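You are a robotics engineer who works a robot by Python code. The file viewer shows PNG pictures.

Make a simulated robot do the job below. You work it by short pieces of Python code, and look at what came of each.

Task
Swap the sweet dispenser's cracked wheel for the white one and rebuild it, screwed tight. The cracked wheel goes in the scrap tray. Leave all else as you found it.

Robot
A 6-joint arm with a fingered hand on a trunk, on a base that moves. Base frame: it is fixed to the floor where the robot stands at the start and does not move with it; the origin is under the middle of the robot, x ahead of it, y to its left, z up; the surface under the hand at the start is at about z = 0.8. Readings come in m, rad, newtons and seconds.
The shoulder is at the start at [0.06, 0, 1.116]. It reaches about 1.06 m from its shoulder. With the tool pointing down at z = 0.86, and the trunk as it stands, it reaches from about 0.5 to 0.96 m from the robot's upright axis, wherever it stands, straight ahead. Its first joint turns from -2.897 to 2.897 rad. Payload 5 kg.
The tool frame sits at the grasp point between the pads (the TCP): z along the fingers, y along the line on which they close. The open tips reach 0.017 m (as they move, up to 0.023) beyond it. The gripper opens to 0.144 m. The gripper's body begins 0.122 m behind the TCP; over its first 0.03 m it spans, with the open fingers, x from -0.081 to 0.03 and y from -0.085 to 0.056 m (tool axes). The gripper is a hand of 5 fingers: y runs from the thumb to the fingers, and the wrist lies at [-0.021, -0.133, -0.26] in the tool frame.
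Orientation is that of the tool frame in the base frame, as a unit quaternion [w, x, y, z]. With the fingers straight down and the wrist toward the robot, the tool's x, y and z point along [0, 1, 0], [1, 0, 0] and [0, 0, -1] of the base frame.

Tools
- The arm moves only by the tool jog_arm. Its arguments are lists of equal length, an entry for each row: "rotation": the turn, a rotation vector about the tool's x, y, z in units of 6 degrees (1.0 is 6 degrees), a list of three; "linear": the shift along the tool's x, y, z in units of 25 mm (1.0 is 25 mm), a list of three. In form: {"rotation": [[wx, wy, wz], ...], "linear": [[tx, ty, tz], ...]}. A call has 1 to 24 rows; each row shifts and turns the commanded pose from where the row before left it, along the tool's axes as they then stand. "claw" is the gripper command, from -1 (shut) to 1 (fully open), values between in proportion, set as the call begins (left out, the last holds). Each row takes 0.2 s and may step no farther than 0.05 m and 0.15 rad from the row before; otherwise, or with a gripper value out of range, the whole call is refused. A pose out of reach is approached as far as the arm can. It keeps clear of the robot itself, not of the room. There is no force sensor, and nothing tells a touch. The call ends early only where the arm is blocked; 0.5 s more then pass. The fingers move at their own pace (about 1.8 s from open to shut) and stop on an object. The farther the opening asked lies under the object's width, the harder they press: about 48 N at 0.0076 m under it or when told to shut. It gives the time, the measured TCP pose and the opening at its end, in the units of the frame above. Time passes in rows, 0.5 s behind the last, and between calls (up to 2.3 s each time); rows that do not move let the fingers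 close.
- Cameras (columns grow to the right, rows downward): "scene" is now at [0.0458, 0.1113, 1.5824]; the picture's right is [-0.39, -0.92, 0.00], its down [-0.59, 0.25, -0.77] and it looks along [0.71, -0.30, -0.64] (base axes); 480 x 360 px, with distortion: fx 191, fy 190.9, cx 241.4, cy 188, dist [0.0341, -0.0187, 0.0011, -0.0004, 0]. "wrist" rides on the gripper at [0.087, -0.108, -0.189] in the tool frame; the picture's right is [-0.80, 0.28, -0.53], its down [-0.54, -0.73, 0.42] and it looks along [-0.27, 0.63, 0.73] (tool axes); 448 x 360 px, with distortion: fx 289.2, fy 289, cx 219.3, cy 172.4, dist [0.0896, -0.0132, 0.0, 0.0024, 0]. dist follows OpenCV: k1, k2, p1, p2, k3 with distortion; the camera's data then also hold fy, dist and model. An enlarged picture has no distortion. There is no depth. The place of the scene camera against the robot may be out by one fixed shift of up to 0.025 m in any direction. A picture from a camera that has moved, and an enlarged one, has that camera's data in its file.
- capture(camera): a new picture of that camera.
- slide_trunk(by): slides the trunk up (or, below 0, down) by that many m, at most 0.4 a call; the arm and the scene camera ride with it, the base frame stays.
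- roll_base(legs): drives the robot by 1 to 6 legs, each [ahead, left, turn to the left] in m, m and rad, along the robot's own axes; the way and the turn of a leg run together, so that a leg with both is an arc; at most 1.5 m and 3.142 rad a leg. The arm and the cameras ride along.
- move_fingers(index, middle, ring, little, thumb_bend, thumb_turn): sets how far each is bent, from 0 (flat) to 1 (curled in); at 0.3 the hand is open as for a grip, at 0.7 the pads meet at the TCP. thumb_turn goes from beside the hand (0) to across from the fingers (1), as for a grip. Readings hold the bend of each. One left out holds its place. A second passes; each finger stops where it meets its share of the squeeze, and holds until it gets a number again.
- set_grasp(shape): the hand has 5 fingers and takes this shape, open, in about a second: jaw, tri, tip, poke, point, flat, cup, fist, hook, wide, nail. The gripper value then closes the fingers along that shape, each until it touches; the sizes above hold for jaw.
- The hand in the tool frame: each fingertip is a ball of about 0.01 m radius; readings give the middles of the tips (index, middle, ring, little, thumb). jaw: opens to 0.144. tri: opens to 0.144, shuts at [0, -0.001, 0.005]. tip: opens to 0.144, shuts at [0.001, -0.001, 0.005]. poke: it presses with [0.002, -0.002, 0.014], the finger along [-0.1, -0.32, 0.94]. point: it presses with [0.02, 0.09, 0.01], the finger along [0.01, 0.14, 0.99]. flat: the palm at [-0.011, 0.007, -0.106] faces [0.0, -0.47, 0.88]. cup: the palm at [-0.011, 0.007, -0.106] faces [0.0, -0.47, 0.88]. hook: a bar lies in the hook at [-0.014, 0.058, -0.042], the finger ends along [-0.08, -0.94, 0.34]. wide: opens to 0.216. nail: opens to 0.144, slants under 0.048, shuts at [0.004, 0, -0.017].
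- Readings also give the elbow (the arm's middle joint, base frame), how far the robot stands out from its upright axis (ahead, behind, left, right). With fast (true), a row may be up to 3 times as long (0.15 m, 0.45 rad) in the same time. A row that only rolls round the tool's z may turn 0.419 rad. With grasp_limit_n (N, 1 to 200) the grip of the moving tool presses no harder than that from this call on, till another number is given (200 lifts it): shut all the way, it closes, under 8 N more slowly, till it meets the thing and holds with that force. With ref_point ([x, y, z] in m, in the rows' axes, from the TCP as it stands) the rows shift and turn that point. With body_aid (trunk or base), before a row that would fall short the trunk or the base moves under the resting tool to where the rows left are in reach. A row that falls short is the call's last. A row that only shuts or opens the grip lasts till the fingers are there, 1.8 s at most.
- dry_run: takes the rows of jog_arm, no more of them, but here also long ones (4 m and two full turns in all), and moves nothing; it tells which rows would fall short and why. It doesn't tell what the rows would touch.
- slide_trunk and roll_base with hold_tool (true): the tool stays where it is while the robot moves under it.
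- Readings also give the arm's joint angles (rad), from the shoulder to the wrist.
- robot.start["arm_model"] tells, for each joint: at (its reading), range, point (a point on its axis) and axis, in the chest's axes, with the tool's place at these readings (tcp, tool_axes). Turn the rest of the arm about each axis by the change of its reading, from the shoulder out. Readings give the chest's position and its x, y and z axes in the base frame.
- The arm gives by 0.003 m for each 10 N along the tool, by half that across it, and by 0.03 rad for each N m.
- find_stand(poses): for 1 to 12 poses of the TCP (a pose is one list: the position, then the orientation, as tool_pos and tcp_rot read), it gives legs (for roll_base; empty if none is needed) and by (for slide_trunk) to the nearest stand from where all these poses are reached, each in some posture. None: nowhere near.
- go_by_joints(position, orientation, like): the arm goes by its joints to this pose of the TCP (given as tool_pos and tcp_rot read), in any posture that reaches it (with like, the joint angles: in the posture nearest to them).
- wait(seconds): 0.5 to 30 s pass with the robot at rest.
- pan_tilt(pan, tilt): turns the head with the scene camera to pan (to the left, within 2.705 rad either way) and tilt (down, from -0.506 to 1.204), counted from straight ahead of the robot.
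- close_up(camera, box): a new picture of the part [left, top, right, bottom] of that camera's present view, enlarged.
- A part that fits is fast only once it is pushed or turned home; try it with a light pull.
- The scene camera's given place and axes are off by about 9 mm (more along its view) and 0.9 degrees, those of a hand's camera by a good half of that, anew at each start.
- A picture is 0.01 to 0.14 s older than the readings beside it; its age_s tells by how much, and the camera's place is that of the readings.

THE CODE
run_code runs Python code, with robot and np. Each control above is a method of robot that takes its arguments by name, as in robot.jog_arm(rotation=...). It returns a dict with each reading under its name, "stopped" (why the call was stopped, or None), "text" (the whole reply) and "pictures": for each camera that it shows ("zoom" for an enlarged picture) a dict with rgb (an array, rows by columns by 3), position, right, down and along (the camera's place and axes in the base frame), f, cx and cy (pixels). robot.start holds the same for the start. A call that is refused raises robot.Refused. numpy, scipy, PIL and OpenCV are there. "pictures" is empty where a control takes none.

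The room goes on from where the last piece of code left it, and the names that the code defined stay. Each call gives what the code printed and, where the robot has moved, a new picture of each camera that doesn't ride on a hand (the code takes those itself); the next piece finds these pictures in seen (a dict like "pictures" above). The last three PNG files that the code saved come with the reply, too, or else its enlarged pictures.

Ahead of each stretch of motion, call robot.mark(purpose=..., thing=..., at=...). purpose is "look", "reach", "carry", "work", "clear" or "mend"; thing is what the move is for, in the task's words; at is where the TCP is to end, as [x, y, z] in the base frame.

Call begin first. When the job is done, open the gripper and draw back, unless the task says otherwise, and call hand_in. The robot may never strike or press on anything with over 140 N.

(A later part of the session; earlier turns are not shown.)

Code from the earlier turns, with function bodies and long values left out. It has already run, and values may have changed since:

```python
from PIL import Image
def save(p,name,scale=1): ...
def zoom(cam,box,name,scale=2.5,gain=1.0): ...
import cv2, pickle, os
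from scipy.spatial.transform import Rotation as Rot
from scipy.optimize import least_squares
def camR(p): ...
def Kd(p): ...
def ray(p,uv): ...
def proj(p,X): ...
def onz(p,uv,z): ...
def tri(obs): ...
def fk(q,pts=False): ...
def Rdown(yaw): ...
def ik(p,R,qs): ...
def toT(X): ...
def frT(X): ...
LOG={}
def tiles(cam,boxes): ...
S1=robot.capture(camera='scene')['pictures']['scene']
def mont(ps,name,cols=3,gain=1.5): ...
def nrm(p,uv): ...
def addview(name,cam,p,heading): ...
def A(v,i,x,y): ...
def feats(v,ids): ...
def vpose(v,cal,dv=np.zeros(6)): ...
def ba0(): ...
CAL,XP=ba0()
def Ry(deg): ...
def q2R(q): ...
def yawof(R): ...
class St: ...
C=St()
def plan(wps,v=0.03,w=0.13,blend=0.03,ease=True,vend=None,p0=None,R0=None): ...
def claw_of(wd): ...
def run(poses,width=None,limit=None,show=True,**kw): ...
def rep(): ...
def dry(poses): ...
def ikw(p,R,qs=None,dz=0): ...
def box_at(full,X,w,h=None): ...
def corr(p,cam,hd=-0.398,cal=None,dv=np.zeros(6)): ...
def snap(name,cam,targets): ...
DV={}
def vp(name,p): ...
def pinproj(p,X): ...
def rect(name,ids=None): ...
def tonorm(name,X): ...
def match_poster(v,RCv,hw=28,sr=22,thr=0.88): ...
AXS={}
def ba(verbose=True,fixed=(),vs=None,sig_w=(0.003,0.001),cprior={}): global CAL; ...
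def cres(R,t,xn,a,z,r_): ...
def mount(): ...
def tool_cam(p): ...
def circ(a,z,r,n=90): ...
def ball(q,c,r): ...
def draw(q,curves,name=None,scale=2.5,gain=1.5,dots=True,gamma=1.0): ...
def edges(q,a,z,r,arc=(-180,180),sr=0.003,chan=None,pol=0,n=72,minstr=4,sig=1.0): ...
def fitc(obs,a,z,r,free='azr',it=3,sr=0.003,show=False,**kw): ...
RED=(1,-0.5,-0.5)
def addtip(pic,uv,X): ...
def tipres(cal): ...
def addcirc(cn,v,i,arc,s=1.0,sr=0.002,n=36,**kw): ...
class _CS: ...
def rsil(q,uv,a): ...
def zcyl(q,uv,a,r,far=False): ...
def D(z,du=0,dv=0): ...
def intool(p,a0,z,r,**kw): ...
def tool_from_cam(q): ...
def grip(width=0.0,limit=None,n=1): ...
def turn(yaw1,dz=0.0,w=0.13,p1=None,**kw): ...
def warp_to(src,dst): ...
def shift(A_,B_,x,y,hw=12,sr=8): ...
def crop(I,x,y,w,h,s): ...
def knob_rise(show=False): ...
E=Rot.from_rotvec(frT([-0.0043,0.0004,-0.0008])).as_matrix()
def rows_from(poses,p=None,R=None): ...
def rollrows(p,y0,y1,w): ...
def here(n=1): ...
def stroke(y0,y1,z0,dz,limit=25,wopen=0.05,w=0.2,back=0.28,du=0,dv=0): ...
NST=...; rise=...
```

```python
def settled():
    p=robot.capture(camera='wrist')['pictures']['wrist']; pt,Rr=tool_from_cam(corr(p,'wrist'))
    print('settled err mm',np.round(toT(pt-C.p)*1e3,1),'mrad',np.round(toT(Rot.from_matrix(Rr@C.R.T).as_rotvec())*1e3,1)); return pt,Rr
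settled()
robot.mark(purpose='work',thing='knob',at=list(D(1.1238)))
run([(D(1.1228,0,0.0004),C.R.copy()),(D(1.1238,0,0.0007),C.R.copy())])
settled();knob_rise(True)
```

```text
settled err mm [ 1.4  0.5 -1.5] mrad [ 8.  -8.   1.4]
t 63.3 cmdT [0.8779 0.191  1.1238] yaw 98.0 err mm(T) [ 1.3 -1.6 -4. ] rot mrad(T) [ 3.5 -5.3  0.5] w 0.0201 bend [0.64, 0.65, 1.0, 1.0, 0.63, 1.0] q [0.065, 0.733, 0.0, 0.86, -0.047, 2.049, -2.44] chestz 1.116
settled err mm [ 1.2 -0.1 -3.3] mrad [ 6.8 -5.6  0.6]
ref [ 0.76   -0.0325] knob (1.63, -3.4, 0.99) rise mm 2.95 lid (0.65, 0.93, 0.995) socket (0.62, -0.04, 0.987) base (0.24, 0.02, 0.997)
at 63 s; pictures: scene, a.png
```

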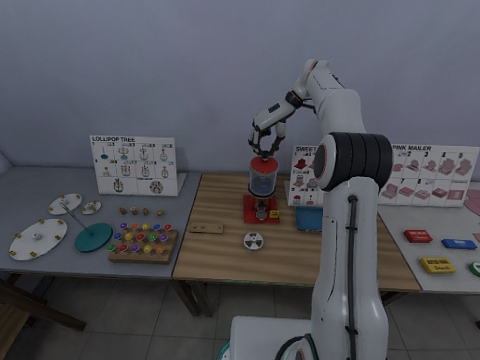

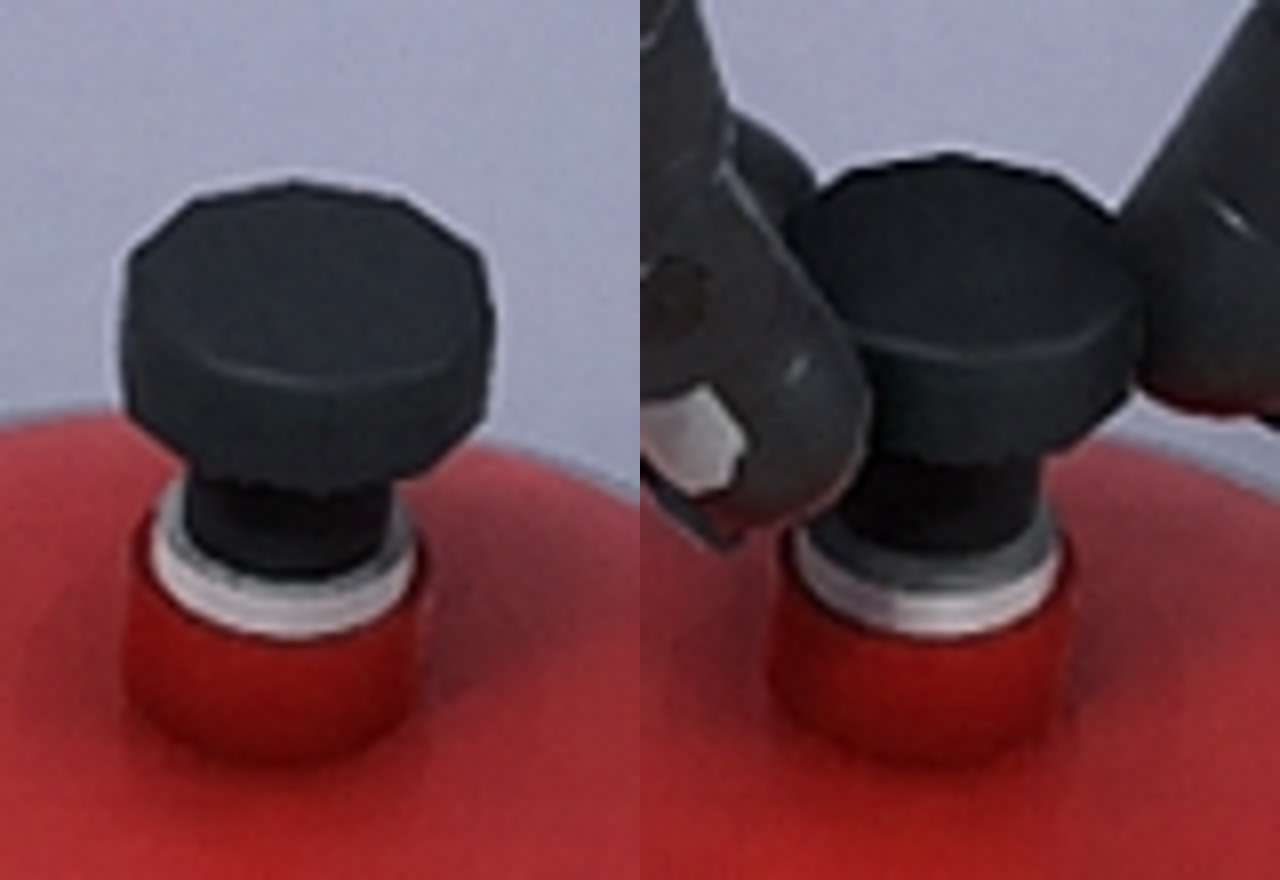

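```python
z0=1.1175+0.0029
robot.mark(purpose='work',thing='knob',at=list(D(z0+0.002)))
y=yawof(C.R)
run([(D(z0),Ry(y))]+here(0)+[(D(z0),Ry(y))]*2+rollrows(D(z0),y,-90,0.28),width=0.05)
run(here()+[(D(z0+0.002),Ry(-90))]+rollrows(D(z0+0.002),-90,98,0.2),width=0.0,limit=25);NST+=1
settled();rise=knob_rise(True)
```

```text
t 67.3 cmdT [0.8779 0.1903 1.1204] yaw -90.0 err mm(T) [ 1.4 -0.4 -0.4] rot mrad(T) [ 5.1 -5.1 -6. ] w 0.0481 bend [0.56, 0.56, 0.95, 0.96, 0.56, 1.0] q [-0.342, 0.641, 0.0, 1.011, -1.328, 2.11, 1.182] chestz 1.1158
t 72.7 cmdT [0.8779 0.1903 1.1224] yaw 98.0 err mm(T) [ 0.7 -0.3 -0.4] rot mrad(T) [ 3.9  1.1 -7.4] w 0.0196 bend [0.65, 0.65, 1.0, 1.0, 0.63, 1.0] q [0.065, 0.731, 0.0, 0.864, -0.049, 2.047, -2.429] chestz 1.1142
settled err mm [-0.2 -0.6 -1.4] mrad [ 2.4  1.4 -7.5]
ref [ 0.685 -0.05 ] knob (0.9, -4.06, 0.999) rise mm 3.52 lid (0.61, 0.93, 0.995) socket (0.57, -0.05, 0.982) base (0.21, 0.02, 0.997)
at 73 s; pictures: scene, a.png
```

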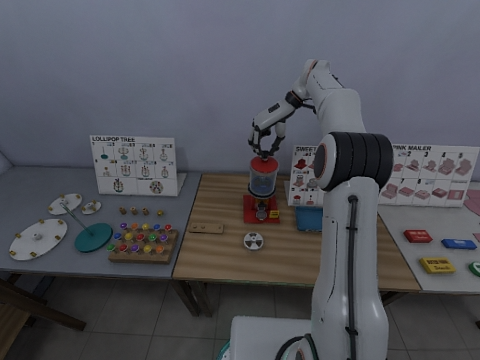

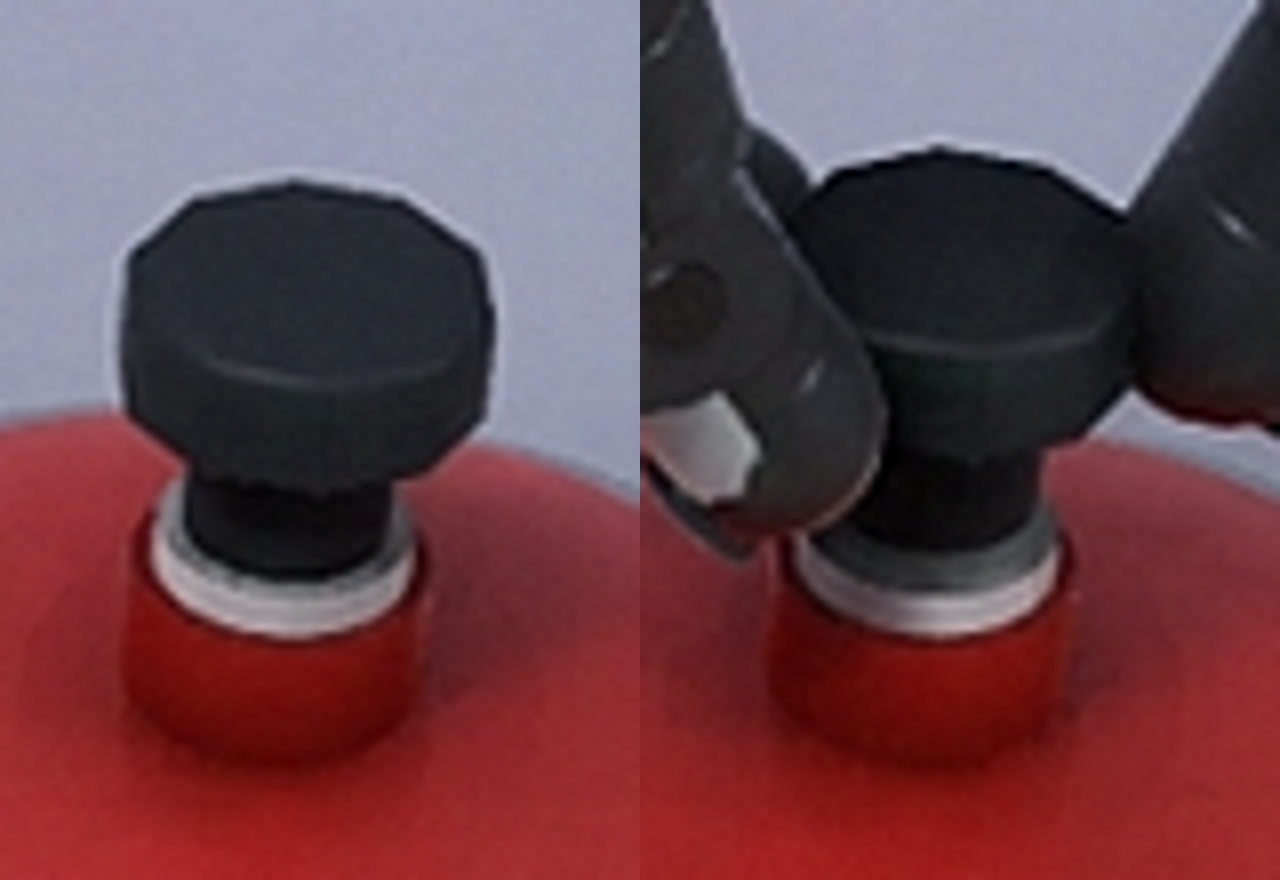

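```python
for k in range(3):
    z0=1.1175+rise*1e-3
    robot.mark(purpose='work',thing='knob',at=list(D(z0+0.0022)))
    stroke(-90,98,z0,0.0022);NST+=1
    pt,_=settled();new=knob_rise(True)
    d=new-rise;rise=new
    if not(0.25<d<0.95) or pt[2]-C.p[2]>-0.0006: break
print(NST,rise)
```

```text
t 77.6 cmdT [0.8779 0.1903 1.121 ] yaw -90.0 err mm(T) [ 0.9  1.4 -0.6] rot mrad(T) [ 4.7 -3.1  2.3] w 0.0487 bend [0.56, 0.56, 0.95, 0.96, 0.56, 1.0] q [-0.342, 0.639, 0.0, 1.014, -1.325, 2.108, 1.178] chestz 1.1151
t 83.0 cmdT [0.8779 0.1903 1.1232] yaw 98.0 err mm(T) [ 0.4 -0.  -2.5] rot mrad(T) [ 7.9 -6.1 -3.5] w 0.0198 bend [0.65, 0.65, 1.0, 1.0, 0.63, 1.0] q [0.066, 0.73, 0.0, 0.866, -0.042, 2.044, -2.436] chestz 1.1155
settled err mm [ 0.9  0.2 -2.1] mrad [ 9.1 -7.8 -2.6]
ref [ 0.7   -0.035] knob (0.71, -4.79, 0.994) rise mm 4.17 lid (0.37, -0.66, 0.995) socket (0.52, -0.02, 0.983) base (0.15, 0.04, 0.997)
t 87.8 cmdT [0.8779 0.1903 1.1217] yaw -90.0 err mm(T) [ 0.3  0.1 -0.7] rot mrad(T) [ 5.5 -7.   0.3] w 0.049 bend [0.56, 0.56, 0.95, 0.96, 0.57, 1.0] q [-0.34, 0.634, 0.0, 1.019, -1.321, 2.1, 1.185] chestz 1.1155
t 93.6 cmdT [0.8779 0.1903 1.1239] yaw 98.0 err mm(T) [ 1.3 -1.6  0.1] rot mrad(T) [ 6.3 -0.3 -1.5] w 0.0223 bend [0.64, 0.65, 1.0, 1.0, 0.64, 1.0] q [0.066, 0.742, 0.0, 0.841, -0.059, 2.072, -2.44] chestz 1.1162
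settled err mm [ 0.8 -1.9 -1.2] mrad [ 7.   2.4 -2.6]
ref [ 0.345 -0.14 ] knob (-0.52, -7.58, 0.986) rise mm 6.53 lid (-0.03, 0.06, 0.999) socket (0.15, 0.17, 0.986) base (-0.07, 0.01, 0.998)
8 6.526315789473685
at 94 s; pictures: scene, a.png
```

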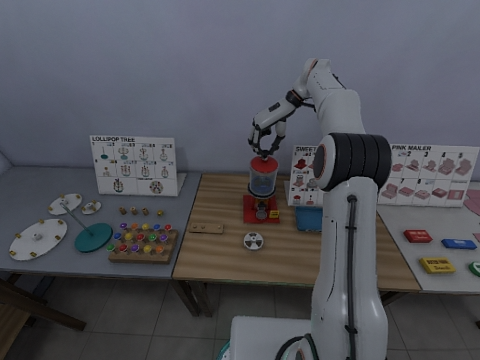

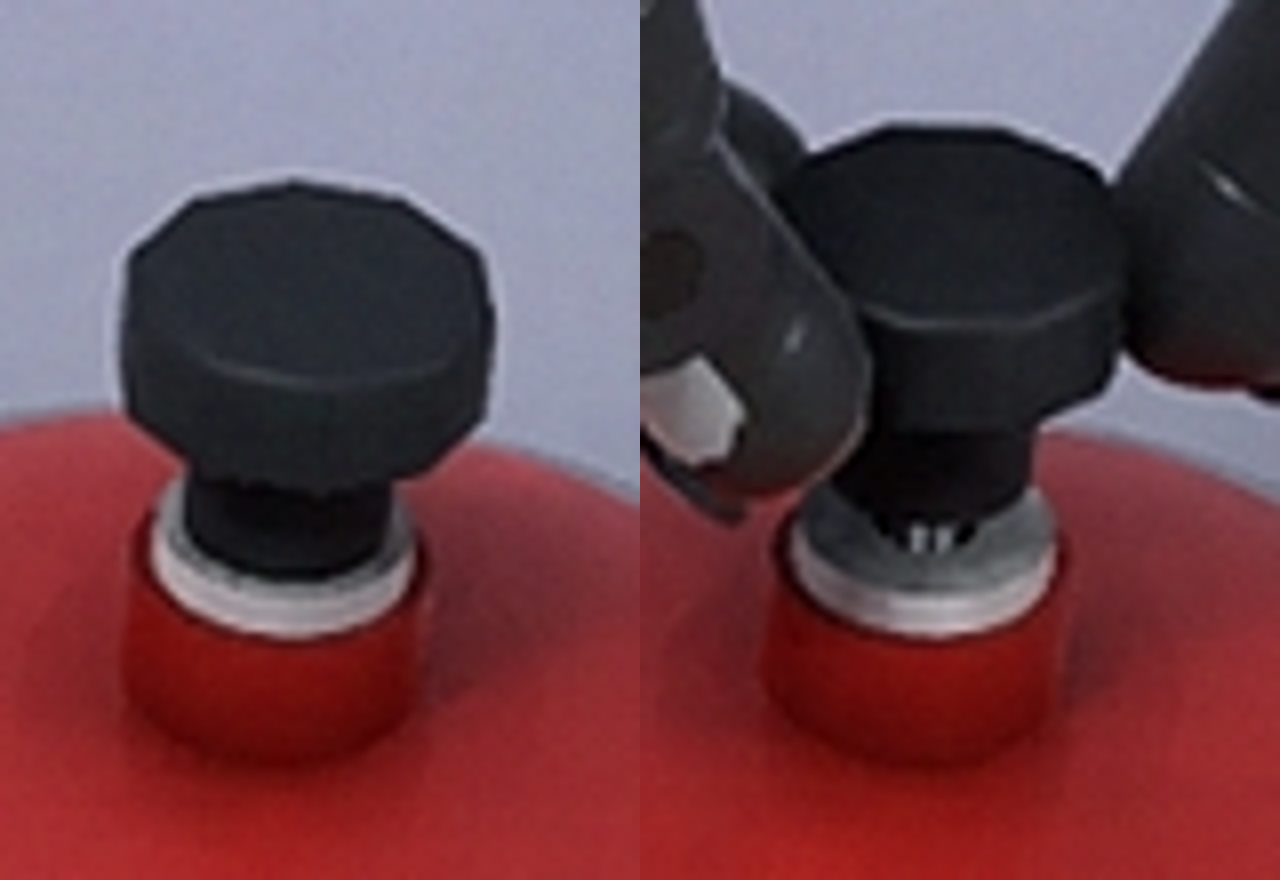

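```python
ZT=0.801
def T3(u,v,z): return frT([u,v,z])
def check(poses):
    q=C.last['joint angles'];worst=0;lo=np.full(7,9.);hi=-lo
    for p,R in poses:
        q,e=ikw(p,R,q);worst=max(worst,e);lo=np.minimum(lo,q);hi=np.maximum(hi,q)
    print('rows',len(poses),'ik err %.4f'%worst,'lo',np.round(lo,2),'hi',np.round(hi,2));return worst
# knob in the hand: it was gripped with its foot 0.0235 under the TCP
KP=T3(0.62,0.335,ZT+0.0232)
robot.mark(purpose='carry',thing='knob',at=list(KP))
p1=plan([(D(1.136),Ry(98))],v=0.005)+plan([(D(1.15),Ry(96)),(T3(0.80,0.245,1.155),Ry(88))],v=0.03,p0=D(1.136),R0=Ry(98),blend=0.012)
check(p1);run(p1)
Lw=snap('w10','wrist',[(D(1.08),0.15),(D(1.098),0.06),(C.p,0.075)])
Ls=snap('s3','scene',[(D(1.09),0.3)])
draw(corr(Lw['z'][1],'wrist'),[],'a.png');draw(corr(Ls['z'][0],'scene'),[],'b.png')
p2=plan([(T3(0.66,0.32,1.08),Ry(78)),(KP+[0,0,0.06],Ry(70)),(KP+[0,0,0.012],Ry(70))],v=0.04,blend=0.05);check(p2)
```

```text
rows 9 ik err 0.0000 lo [-0.02  0.37  0.    0.81 -0.08  1.72 -2.44] hi [ 0.06  0.74  0.    1.34  0.13  2.1  -2.14]
t 95.9 cmdT [0.8   0.245 1.155] yaw 88.0 err mm(T) [1.1 0.8 0.6] rot mrad(T) [ 3.1 -5.5  0.3] w 0.0223 bend [0.64, 0.64, 1.0, 1.0, 0.64, 1.0] q [-0.012, 0.368, 0.0, 1.339, 0.131, 1.717, -2.142] chestz 1.115
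rows 12 ik err 0.0000 lo [-0.28 -0.01  0.    1.43  0.16  0.59 -2.42] hi [-0.03  0.32  0.    2.36  1.3   1.65 -1.85]
at 96 s; pictures: scene, a.png, b.png
```

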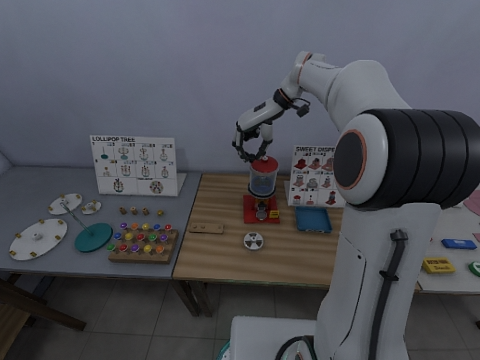

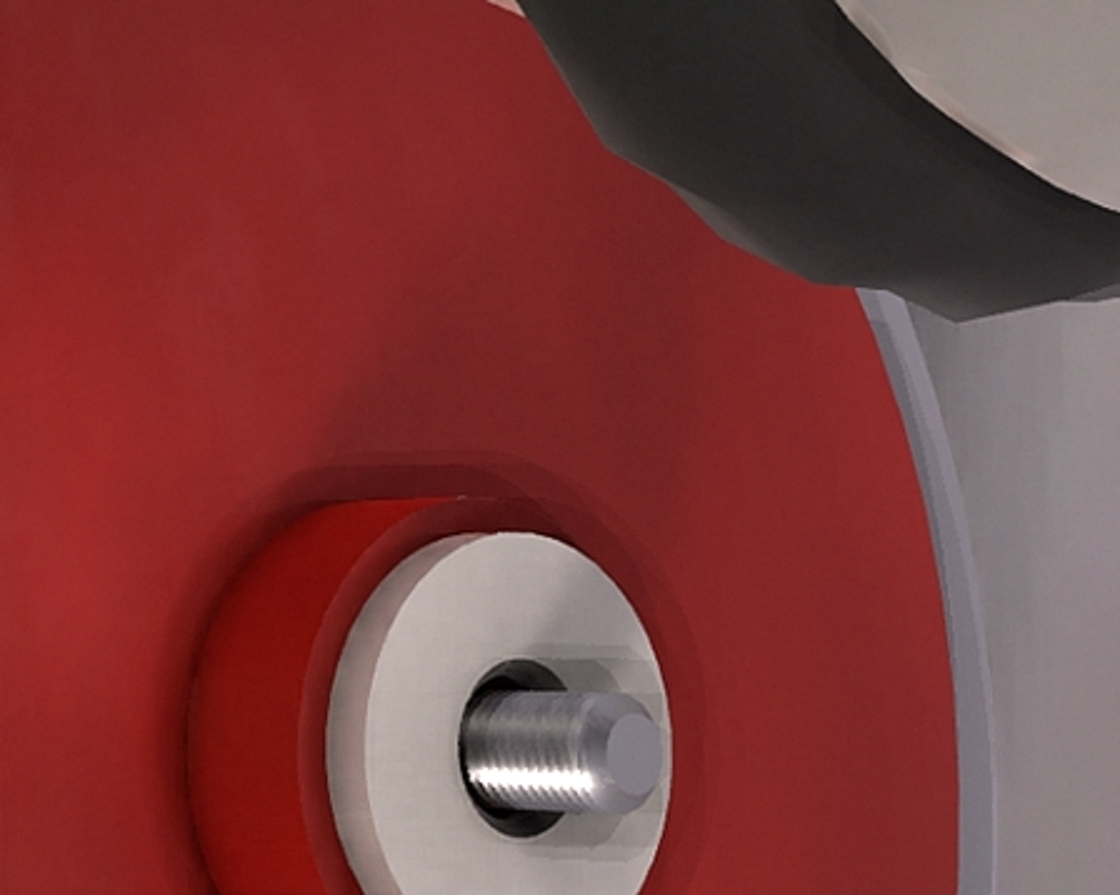

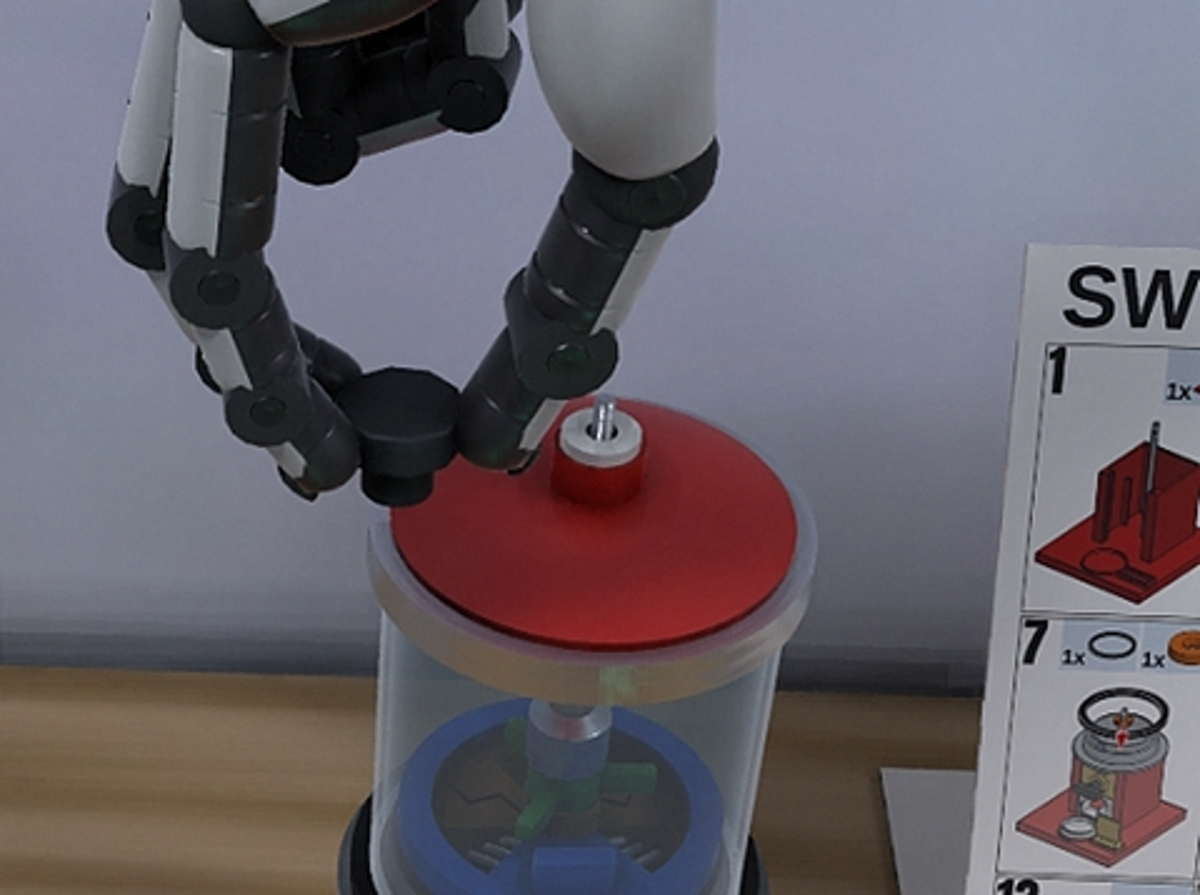

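```python
run(p2)
REFS=[(LOG['s1']['z'][0],[224,147,304,207],[(428,40),(420,150),(412,253),(450,300)]),
      (LOG['s1']['z'][6],[100,135,180,195],None),(LOG['s1']['z'][7],[110,205,190,265],None)]
for i,(p,bx,pts) in enumerate(REFS):
    if pts is None:
        g=cv2.cvtColor(p['rgb'],cv2.COLOR_RGB2GRAY);m=np.zeros_like(g);m[25:-25,25:-25]=1
        c=cv2.goodFeaturesToTrack(g,10,0.1,50,mask=m,blockSize=9)[:,0];REFS[i]=(p,bx,[(int(a),int(b_)) for a,b_ in c])
SP=St()
def scene_pose(verbose=False):
    A0=[];B0=[]
    for p,bx,pts in REFS:
        n=robot.close_up(camera='scene',box=bx)['pictures']['zoom'];B_=warp_to(n,p)
        for x,y in pts:
            dx,dy,m=shift(p['rgb'],B_,x,y)
            if m>0.93 and np.isfinite(dx): A0.append(nrm(p,(x,y))[0]);B0.append(nrm(p,(x+dx,y+dy))[0])
    A0=np.c_[A0,np.ones(len(A0))];B0=np.c_[B0,np.ones(len(B0))];A0/=np.linalg.norm(A0,axis=1)[:,None];B0/=np.linalg.norm(B0,axis=1)[:,None]
    s=least_squares(lambda w:np.r_[(Rot.from_rotvec(w).apply(B0)-A0).ravel()*1143/0.3,w/0.001],np.zeros(3),loss='soft_l1')
    R,t=vpose('s1',CAL,DV['s1']);SP.R=R@Rot.from_rotvec(s.x).as_matrix();SP.t=t
    if verbose or abs(n['position'][2]-1.571)>0.003: print('scene drift mrad',np.round(s.x*1e3,2),'n',len(A0),'rms px %.2f'%(np.sqrt(np.mean(s.fun[:-3]**2))*0.3),n['position'])
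def posed(p,R,t):
    q=dict(p);q['position']=t;q['right'],q['down'],q['along']=R[:,0],R[:,1],R[:,2];return q
def sview(X,w=80):
    bx=box_at(posed(S1,SP.R,SP.t),np.array(X),w);return posed(robot.close_up(camera='scene',box=bx)['pictures']['zoom'],SP.R,SP.t)
def wview(X,size):
    full=robot.capture(camera='wrist')['pictures']['wrist'];cf=corr(full,'wrist');c=camR(cf).T@(np.array(X)-cf['position'])
    w=min(max(size*full['f']/c[2],75),400);return corr(robot.close_up(camera='wrist',box=box_at(cf,np.array(X),w))['pictures']['zoom'],'wrist')
def zoomin(q,X,half,s):
    """a cut-out of a posed picture round X, as a posed picture"""
    u,v=pinproj(q,np.array(X))[0];h,w=q['rgb'].shape[:2];x0=int(np.clip(u-half,0,w-2*half));y0=int(np.clip(v-half,0,h-2*half));r=dict(q);r['rgb']=q['rgb'][y0:y0+2*half,x0:x0+2*half];r['cx']=q['cx']-x0;r['cy']=q['cy']-y0;return r
def side(ims,name):
    W_=sum(i.width for i in ims);H_=max(i.height for i in ims);M=Image.new('RGB',(W_,H_));x=0
    for i in ims: M.paste(i,(x,0));x+=i.width
    M.save(name)
scene_pose(True);pt,Rr=settled()
qs=sview(C.p);qw=wview(C.p-[0,0,0.012],0.08)
cs=[circ(pt[:2],pt[2]+0.001,0.016,40),circ(pt[:2],pt[2]-0.0225,0.009,30)]
side([draw(zoomin(qs,C.p,70,1),cs,scale=5,gamma=0.7),draw(qw,cs,scale=1.9,gamma=0.7)],'a.png')
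```

```text
t 99.2 cmdT [0.62   0.335  0.8362] yaw 70.0 err mm(T) [0.8 2.9 0.8] rot mrad(T) [9.9 2.3 0.9] w 0.022 bend [0.65, 0.65, 1.0, 1.0, 0.64, 1.0] q [-0.274, 0.307, 0.0, 2.351, 1.3, 0.604, -2.424] chestz 1.115
scene drift mrad [-0.34 -0.39 -0.08] n 16 rms px 0.18 [0.311  0.1532 1.5709]
settled err mm [0.6 1.1 1.1] mrad [5.9 1.2 0.3]
at 99 s; pictures: scene, a.png
```

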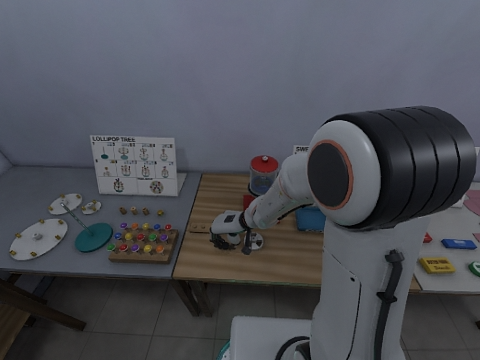

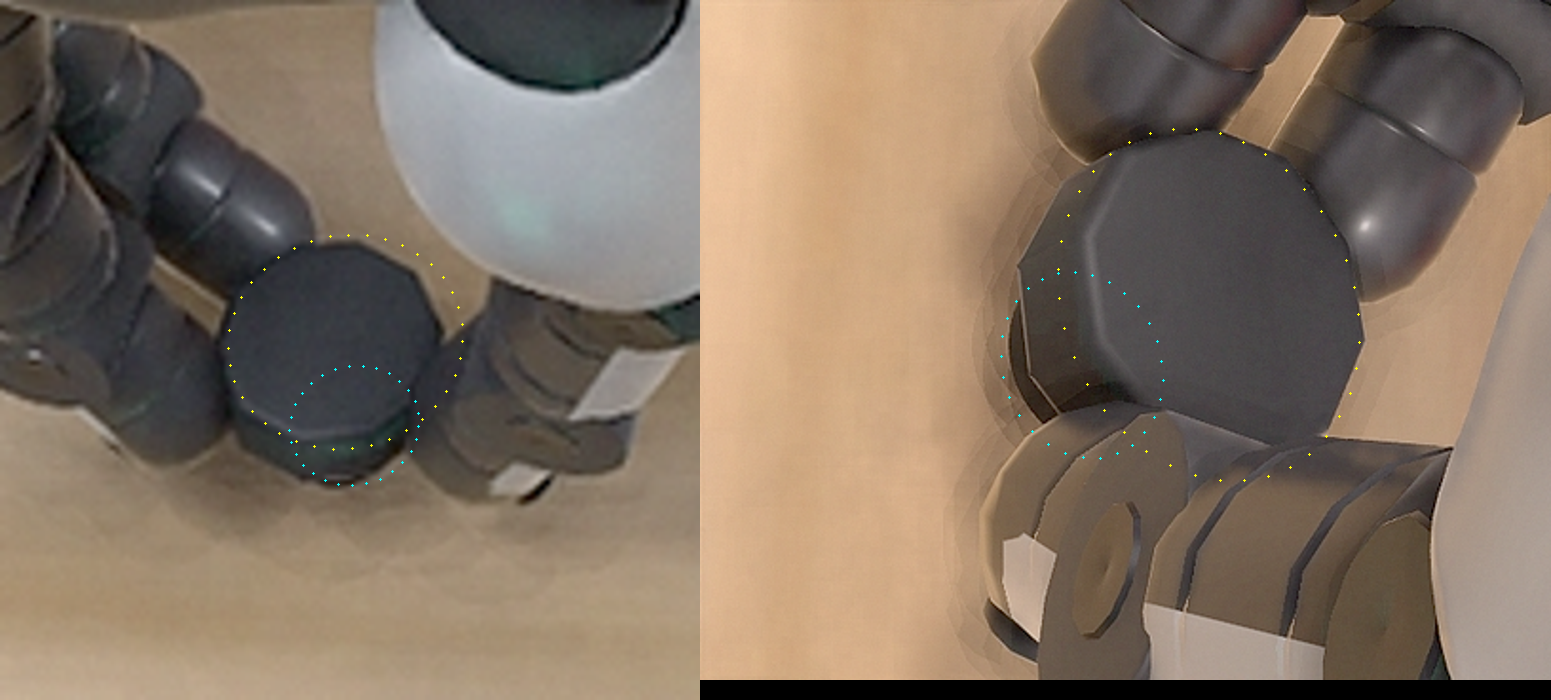

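```python
KP=T3(0.62,0.335,0.8218)
run(plan([(KP,Ry(70))],v=0.005));pt,Rr=settled()
```

```text
t 100.5 cmdT [0.62   0.335  0.8218] yaw 70.0 err mm(T) [1.4 2.7 1.9] rot mrad(T) [9.9 2.3 0.9] w 0.0221 bend [0.65, 0.65, 1.0, 1.0, 0.64, 1.0] q [-0.276, 0.346, 0.0, 2.346, 1.363, 0.6, -2.492] chestz 1.1153
settled err mm [-0.5  1.3  1.8] mrad [ 5.9  1.3 -0.1]
at 100 s; pictures: scene
```

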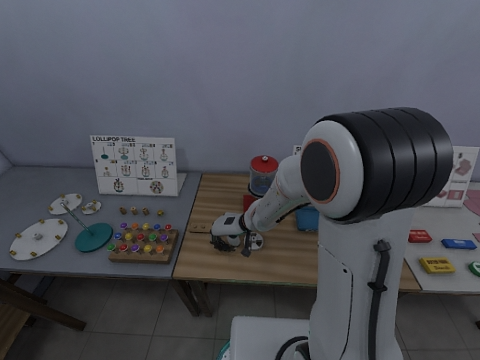

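```python
KNOB_PARK=dict(cmd=C.p.copy(),tcp=pt.copy())
qw=corr(LOG['w10']['z'][1],'wrist');qw0=corr(LOG['w10']['z'][0],'wrist');qs=sview(D(1.07))
x,E_=fitc([qw0],AXS['D'],1.0666,0.057,free='a',chan=RED,pol=-1,show=True)
sh=np.r_[AXS['D']-x[:2],0];qw=posed(qw,camR(qw),qw['position']+sh)
xl,E_=fitc([qs],AXS['D'],1.0666,0.057,free='a',chan=RED,pol=-1,show=True)
xw,E_=fitc([qw,qs],AXS['D'],1.094,0.011,sr=0.0012,show=True,arc=(100,260))
xh,E_=fitc([qw],xw[:2],xw[2],0.0044,sr=0.001,show=True,free='r',arc=(-110,110))
xb,E_=fitc([qw,qs],AXS['D'],1.078,0.013,sr=0.0015,show=True,free='zr',arc=(-80,80))
xt,E_=fitc([qw],AXS['D'],1.0905,xb[3],sr=0.001,show=True,free='z',arc=(-80,80),minstr=1.5)
X,e=tri([(qw,(632/2.5,750/2.5)),(posed(LOG['s3']['z'][0],SP.R,SP.t),(604/2.5,399/2.5))]);print('stud top',toT(X),e)
cs=[circ(y[:2],y[2],y[3]) for y in (xw,xh,xb,xt)]
side([draw(zoomin(qs,D(1.09),50,1),cs,scale=6,gamma=0.8),draw(qw,cs,scale=1.9,gamma=0.8)],'a.png')
```

```text
fit uv [0.8775 0.1882] z 1.0666 r 0.0570 n [22] med px 0.19
fit uv [0.8775 0.19  ] z 1.0666 r 0.0570 n [71] med px 0.07
fit uv [0.8782 0.1902] z 1.0945 r 0.0111 n [23, 32] med px 0.11
fit uv [0.8782 0.1902] z 1.0945 r 0.0044 n [44] med px 0.23
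fit uv [0.8779 0.1903] z 1.0768 r 0.0124 n [10, 32] med px 0.42
fit uv [0.8779 0.1903] z 1.0899 r 0.0124 n [24] med px 0.43
stud top [0.8787 0.1902 1.1045] [0.0002552147345524523, 0.0002552147345523279]
at 100 s; pictures: a.png
```

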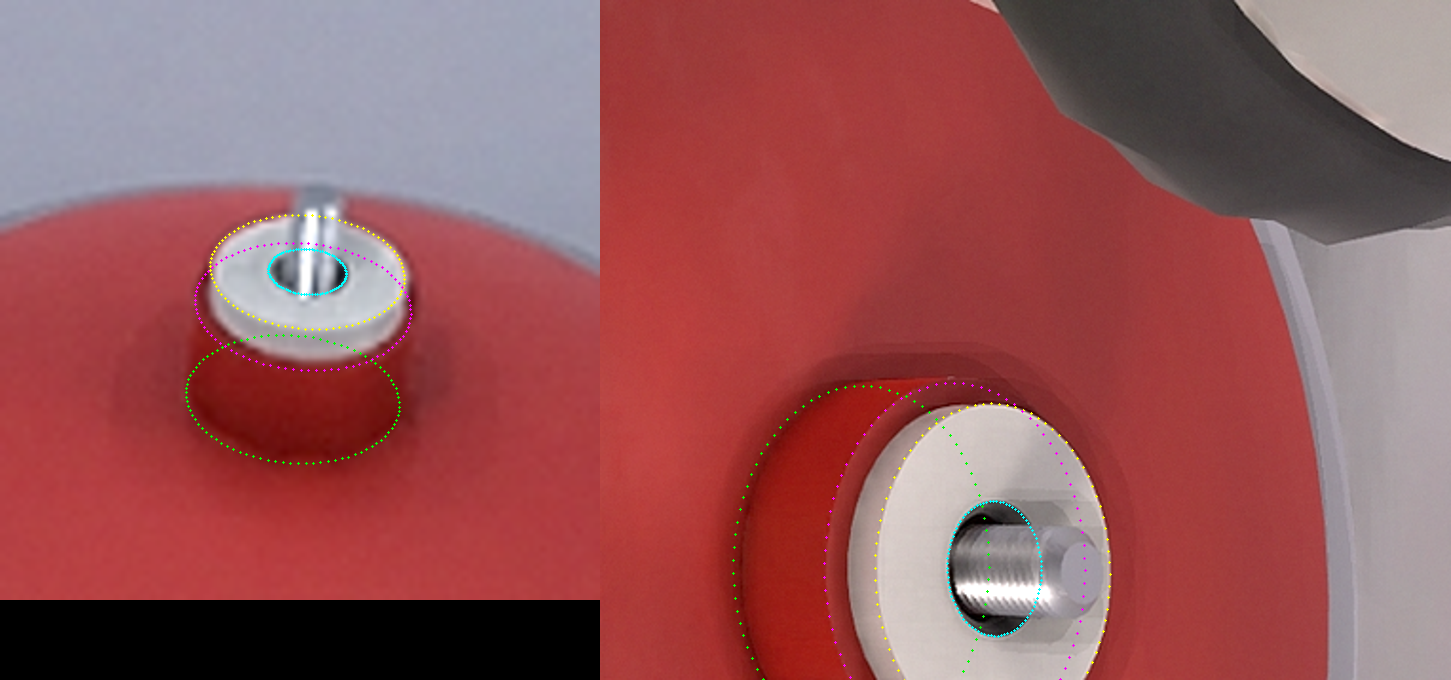

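```python
robot.mark(purpose='clear',thing='knob',at=list(KP+[0,0,0.04]))
grip(0.048)
C.R=Rot.from_rotvec(frT([0.004,-0.002,0])).as_matrix()@C.R
robot.mark(purpose='reach',thing='lid',at=list(D(1.092)))
ps=plan([(KP+[0,0,0.07],Ry(70)),(T3(0.70,0.29,1.10),Ry(80)),(T3(0.80,0.235,1.155),Ry(88)),(D(1.15),Ry(90)),(D(1.112),Ry(90))],v=0.04,blend=0.04);check(ps)
run(ps);pt,Rr=settled()
scene_pose(True);qs=sview(D(1.09));qk=sview(KP)
qw=wview(D(1.07),0.16);x,E_=fitc([qw],AXS['D'],1.0666,0.057,free='a',chan=RED,pol=-1,show=True)
pt,Rr=tool_from_cam(qw);print('lid axis in tool',Rr.T@(np.r_[x[:2],pt[2]]-pt))
side([draw(zoomin(qs,D(1.10),100,1),[],scale=3.5),draw(zoomin(qk,KP,60,1),[],scale=5)],'a.png')
```

```text
t 102.2 cmdT [0.62   0.335  0.8218] yaw 70.0 err mm(T) [0.7 2.1 0.1] rot mrad(T) [9.9 2.3 0.9] w 0.0481 bend [0.57, 0.57, 0.95, 0.96, 0.57, 1.0] q [-0.274, 0.349, 0.0, 2.346, 1.368, 0.6, -2.501] chestz 1.1152
rows 16 ik err 0.0000 lo [-0.27  0.05  0.    0.95  0.01  0.6  -2.4 ] hi [ 0.07  0.67  0.    2.35  1.28  1.94 -1.92]
t 106.4 cmdT [0.8779 0.1903 1.112 ] yaw 90.0 err mm(T) [ 0.3  1.6 -2. ] rot mrad(T) [ 0.8 -3.9 -6. ] w 0.048 bend [0.57, 0.57, 0.95, 0.96, 0.57, 1.0] q [0.07, 0.656, 0.0, 1.011, 0.061, 1.852, -2.265] chestz 1.1148
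settled err mm [-0.6 -0.2 -2.2] mrad [ 2.  -1.4 -3.5]
scene drift mrad [0.09 0.29 0.13] n 23 rms px 0.38 [0.3119 0.152  1.5709]
fit uv [0.8772 0.1878] z 1.0666 r 0.0570 n [46] med px 0.41
lid axis in tool [ 0.0001 -0.0022 -0.    ]
at 106 s; pictures: scene, a.png
```

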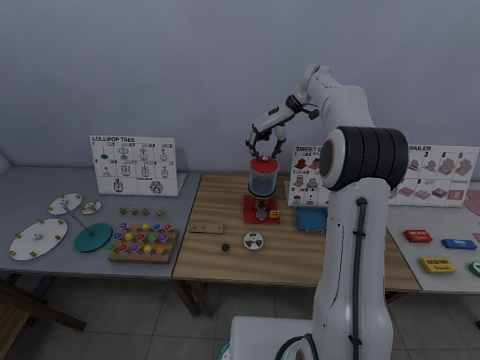

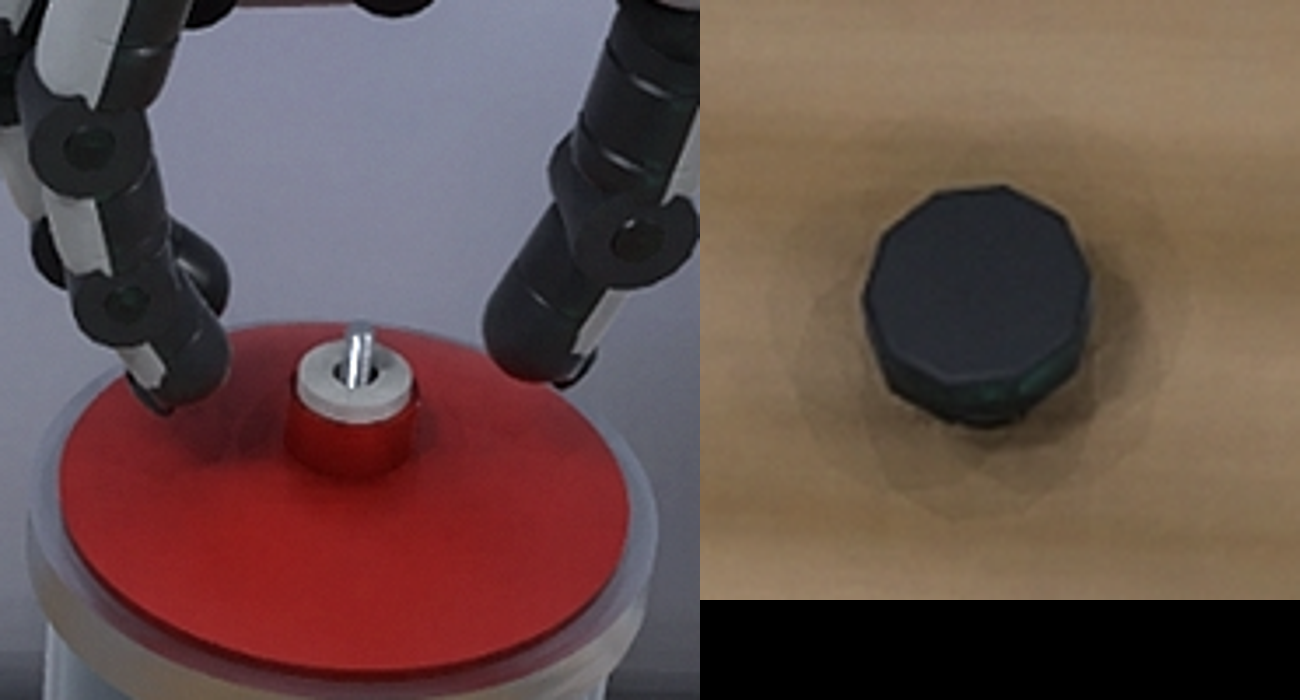

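```python
def locate(qw,a,z,r,**kw):
    """shift a wrist picture's pose so that the known circle fits; gives the picture and the tool's pose"""
    x,E_=fitc([qw],a,z,r,free='a',it=2,**kw);kw['sr']=0.0015;x,E_=fitc([qw],x[:2],z,r,free='az',it=2,**kw)
    sh=np.r_[a-x[:2],z-x[2]];q=posed(qw,camR(qw),qw['position']+sh);pt,Rr=tool_from_cam(q)
    print('pose shift mm',np.round(toT(sh)*1e3,1),'n',len(E_[0][1]),'| tool err mm',np.round(toT(pt-C.p)*1e3,1),'mrad',np.round(toT(Rot.from_matrix(Rr@C.R.T).as_rotvec())*1e3,1));return q,pt,Rr
settled()
q,pt,Rr=locate(wview(D(1.07),0.16),AXS['D'],1.0666,0.057,chan=RED,pol=-1)
ft=np.array(C.last['fingertips']);tips=pt+ft@Rr.T
qs=sview(D(1.09))
side([draw(zoomin(qs,D(1.10),100,1),[ball(qs,t_,0.01) for t_ in tips[[0,1,4]]],scale=3.5),draw(q,[circ(AXS['D'],1.0666,0.057),circ(AXS['D'],1.0945,0.011)],scale=1.9)],'a.png')
```

```text
settled err mm [-0.6 -0.2 -2.2] mrad [ 2.  -1.4 -3.5]
pose shift mm [0.6 2.1 0.7] n 47 | tool err mm [ 0.   1.9 -1.4] mrad [ 2.  -1.4 -3.5]
at 106 s; pictures: a.png
```

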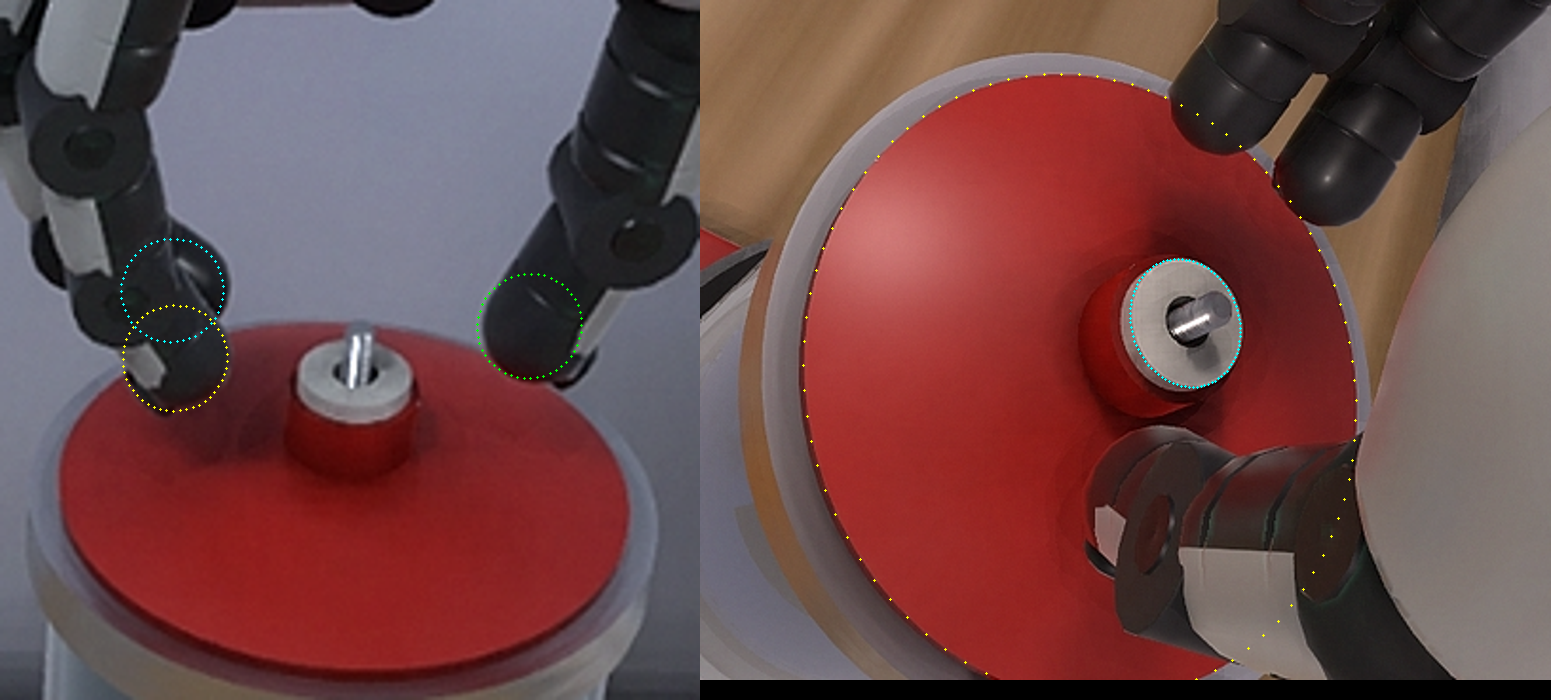

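```python
C.p=C.p+frT([0,0.0015,-0.0014])   # book-keeping: the aim as it truly stands
LG=D(1.092,0,-0.0013)
run(plan([(LG,Ry(90))],v=0.008),width=0.042)
q,pt,Rr=locate(wview(D(1.07),0.16),AXS['D'],1.0666,0.057,chan=RED,pol=-1)
qs=sview(D(1.09));I1=draw(zoomin(qs,D(1.09),70,1),[],scale=5)
if np.linalg.norm(pt-C.p)<0.0017:
    grip(0.0,12)
    print(np.array(C.last['fingertips'])[[0,1,4]])
side([I1,draw(zoomin(sview(D(1.09)),D(1.09),70,1),[],scale=5)],'a.png')
draw(wview(D(1.09),0.07),[],'b.png')
```

```text
t 107.5 cmdT [0.8779 0.189  1.092 ] yaw 90.0 err mm(T) [ 0.3  1.  -0.5] rot mrad(T) [ 2.4 -1.6 -6. ] w 0.0436 bend [0.58, 0.58, 0.95, 0.96, 0.58, 1.0] q [0.073, 0.658, 0.0, 1.052, 0.084, 1.808, -2.272] chestz 1.1148
pose shift mm [-0.2  1.   0.6] n 37 | tool err mm [-0.1  1.1  0.1] mrad [ 2.7  0.4 -6.6]
t 109.4 cmdT [0.8779 0.189  1.092 ] yaw 90.0 err mm(T) [0.9 1.2 0.3] rot mrad(T) [ 4.3 -1.2 -7.9] w 0.0144 bend [0.7, 0.69, 0.98, 0.99, 0.65, 1.0] q [0.073, 0.66, 0.0, 1.049, 0.086, 1.81, -2.272] chestz 1.1147
[[ 0.0122  0.0111  0.004 ]
 [-0.0131  0.0128  0.0057]
 [ 0.001  -0.0181  0.0029]]
at 109 s; pictures: scene, a.png, b.png
```

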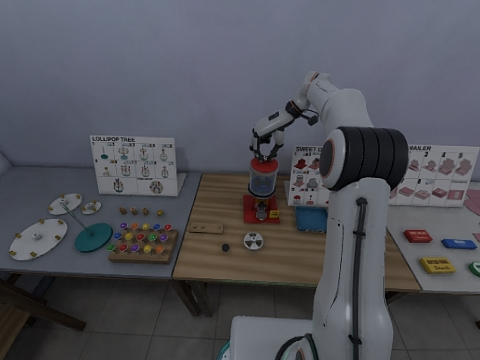

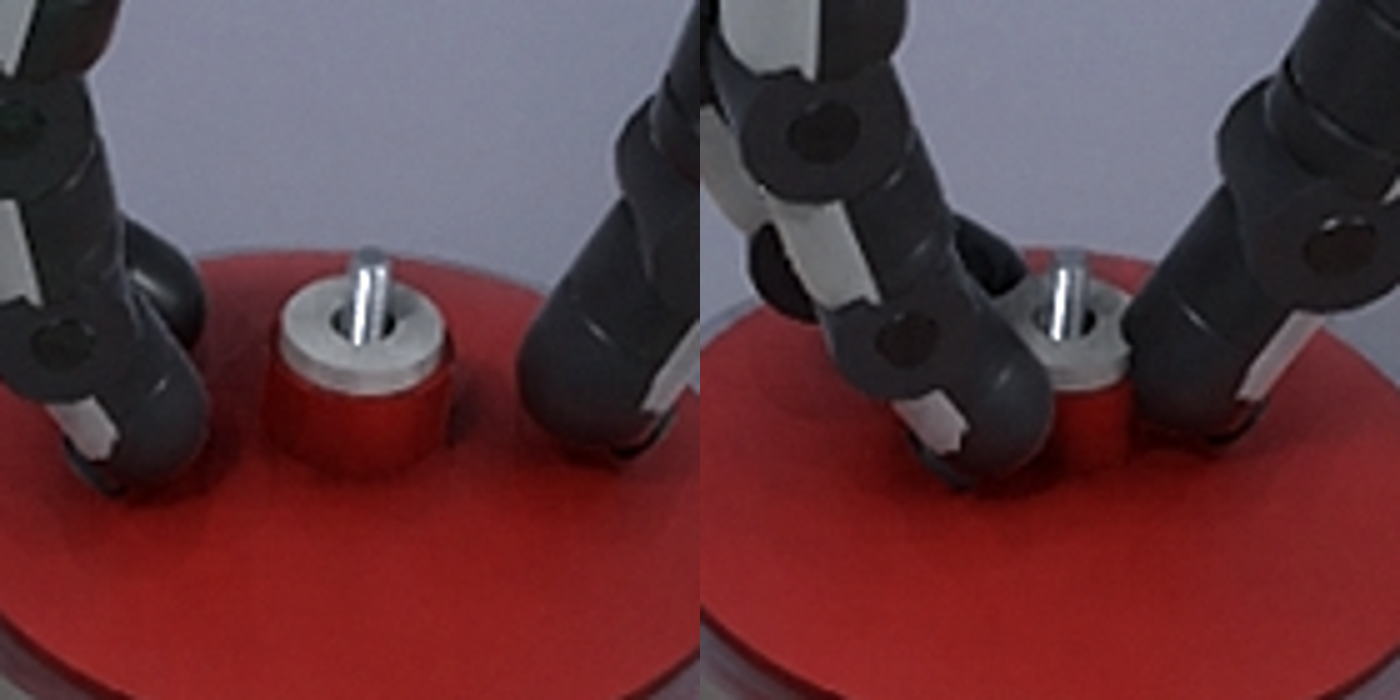

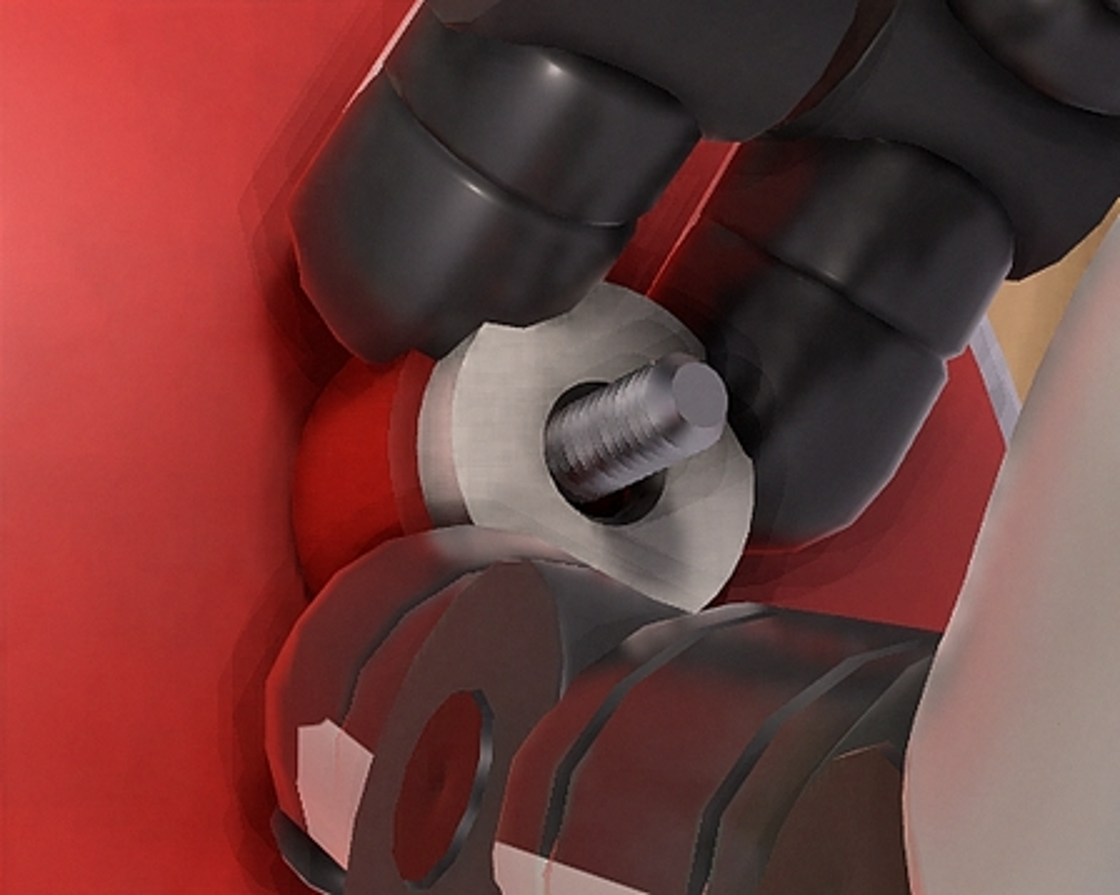

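```python
r=robot.wait(seconds=0.5);C.last=r;rep();ft=np.array(r['fingertips']);print(ft[[0,1,4]])
q,pt,Rr=locate(wview(D(1.07),0.16),AXS['D'],1.0666,0.057,chan=RED,pol=-1)
tips=pt+ft@Rr.T;print([toT(t_-D(0)) for t_ in tips[[0,1,4]]])
qw=wview(D(1.09),0.07);qw=posed(qw,camR(q),q['position']);qs=sview(D(1.09))
cs=[circ(AXS['D'],1.0945,0.011),circ(AXS['D'],1.0905,0.013),circ(AXS['D'],1.0785,0.013)]
side([draw(zoomin(qs,D(1.09),60,1),cs+[ball(qs,t_,0.01) for t_ in tips[[0,1,4]]],scale=5,gamma=0.7),draw(qw,cs+[ball(qw,t_,0.01) for t_ in tips[[0,1,4]]],scale=2.1,gamma=0.7)],'a.png')
```

```text
t 109.9 cmdT [0.8779 0.189  1.092 ] yaw 90.0 err mm(T) [1.1 1.2 0.8] rot mrad(T) [ 4.3 -1.2 -7.9] w 0.0121 bend [0.7, 0.69, 1.0, 1.0, 0.65, 1.0] q [0.073, 0.658, 0.0, 1.049, 0.086, 1.808, -2.271] chestz 1.1148
[[ 0.0122  0.0111  0.004 ]
 [-0.0131  0.0128  0.0057]
 [ 0.001  -0.0181  0.0029]]
pose shift mm [-0.7  1.4  0.4] n 38 | tool err mm [-0.4  2.1  1.2] mrad [ 4.9  0.8 -8.2]
[array([-0.0125,  0.012 ,  1.0892]), array([0.0128, 0.0135, 1.0875]), array([-0.0015, -0.0173,  1.0902])]
at 110 s; pictures: scene, a.png
```

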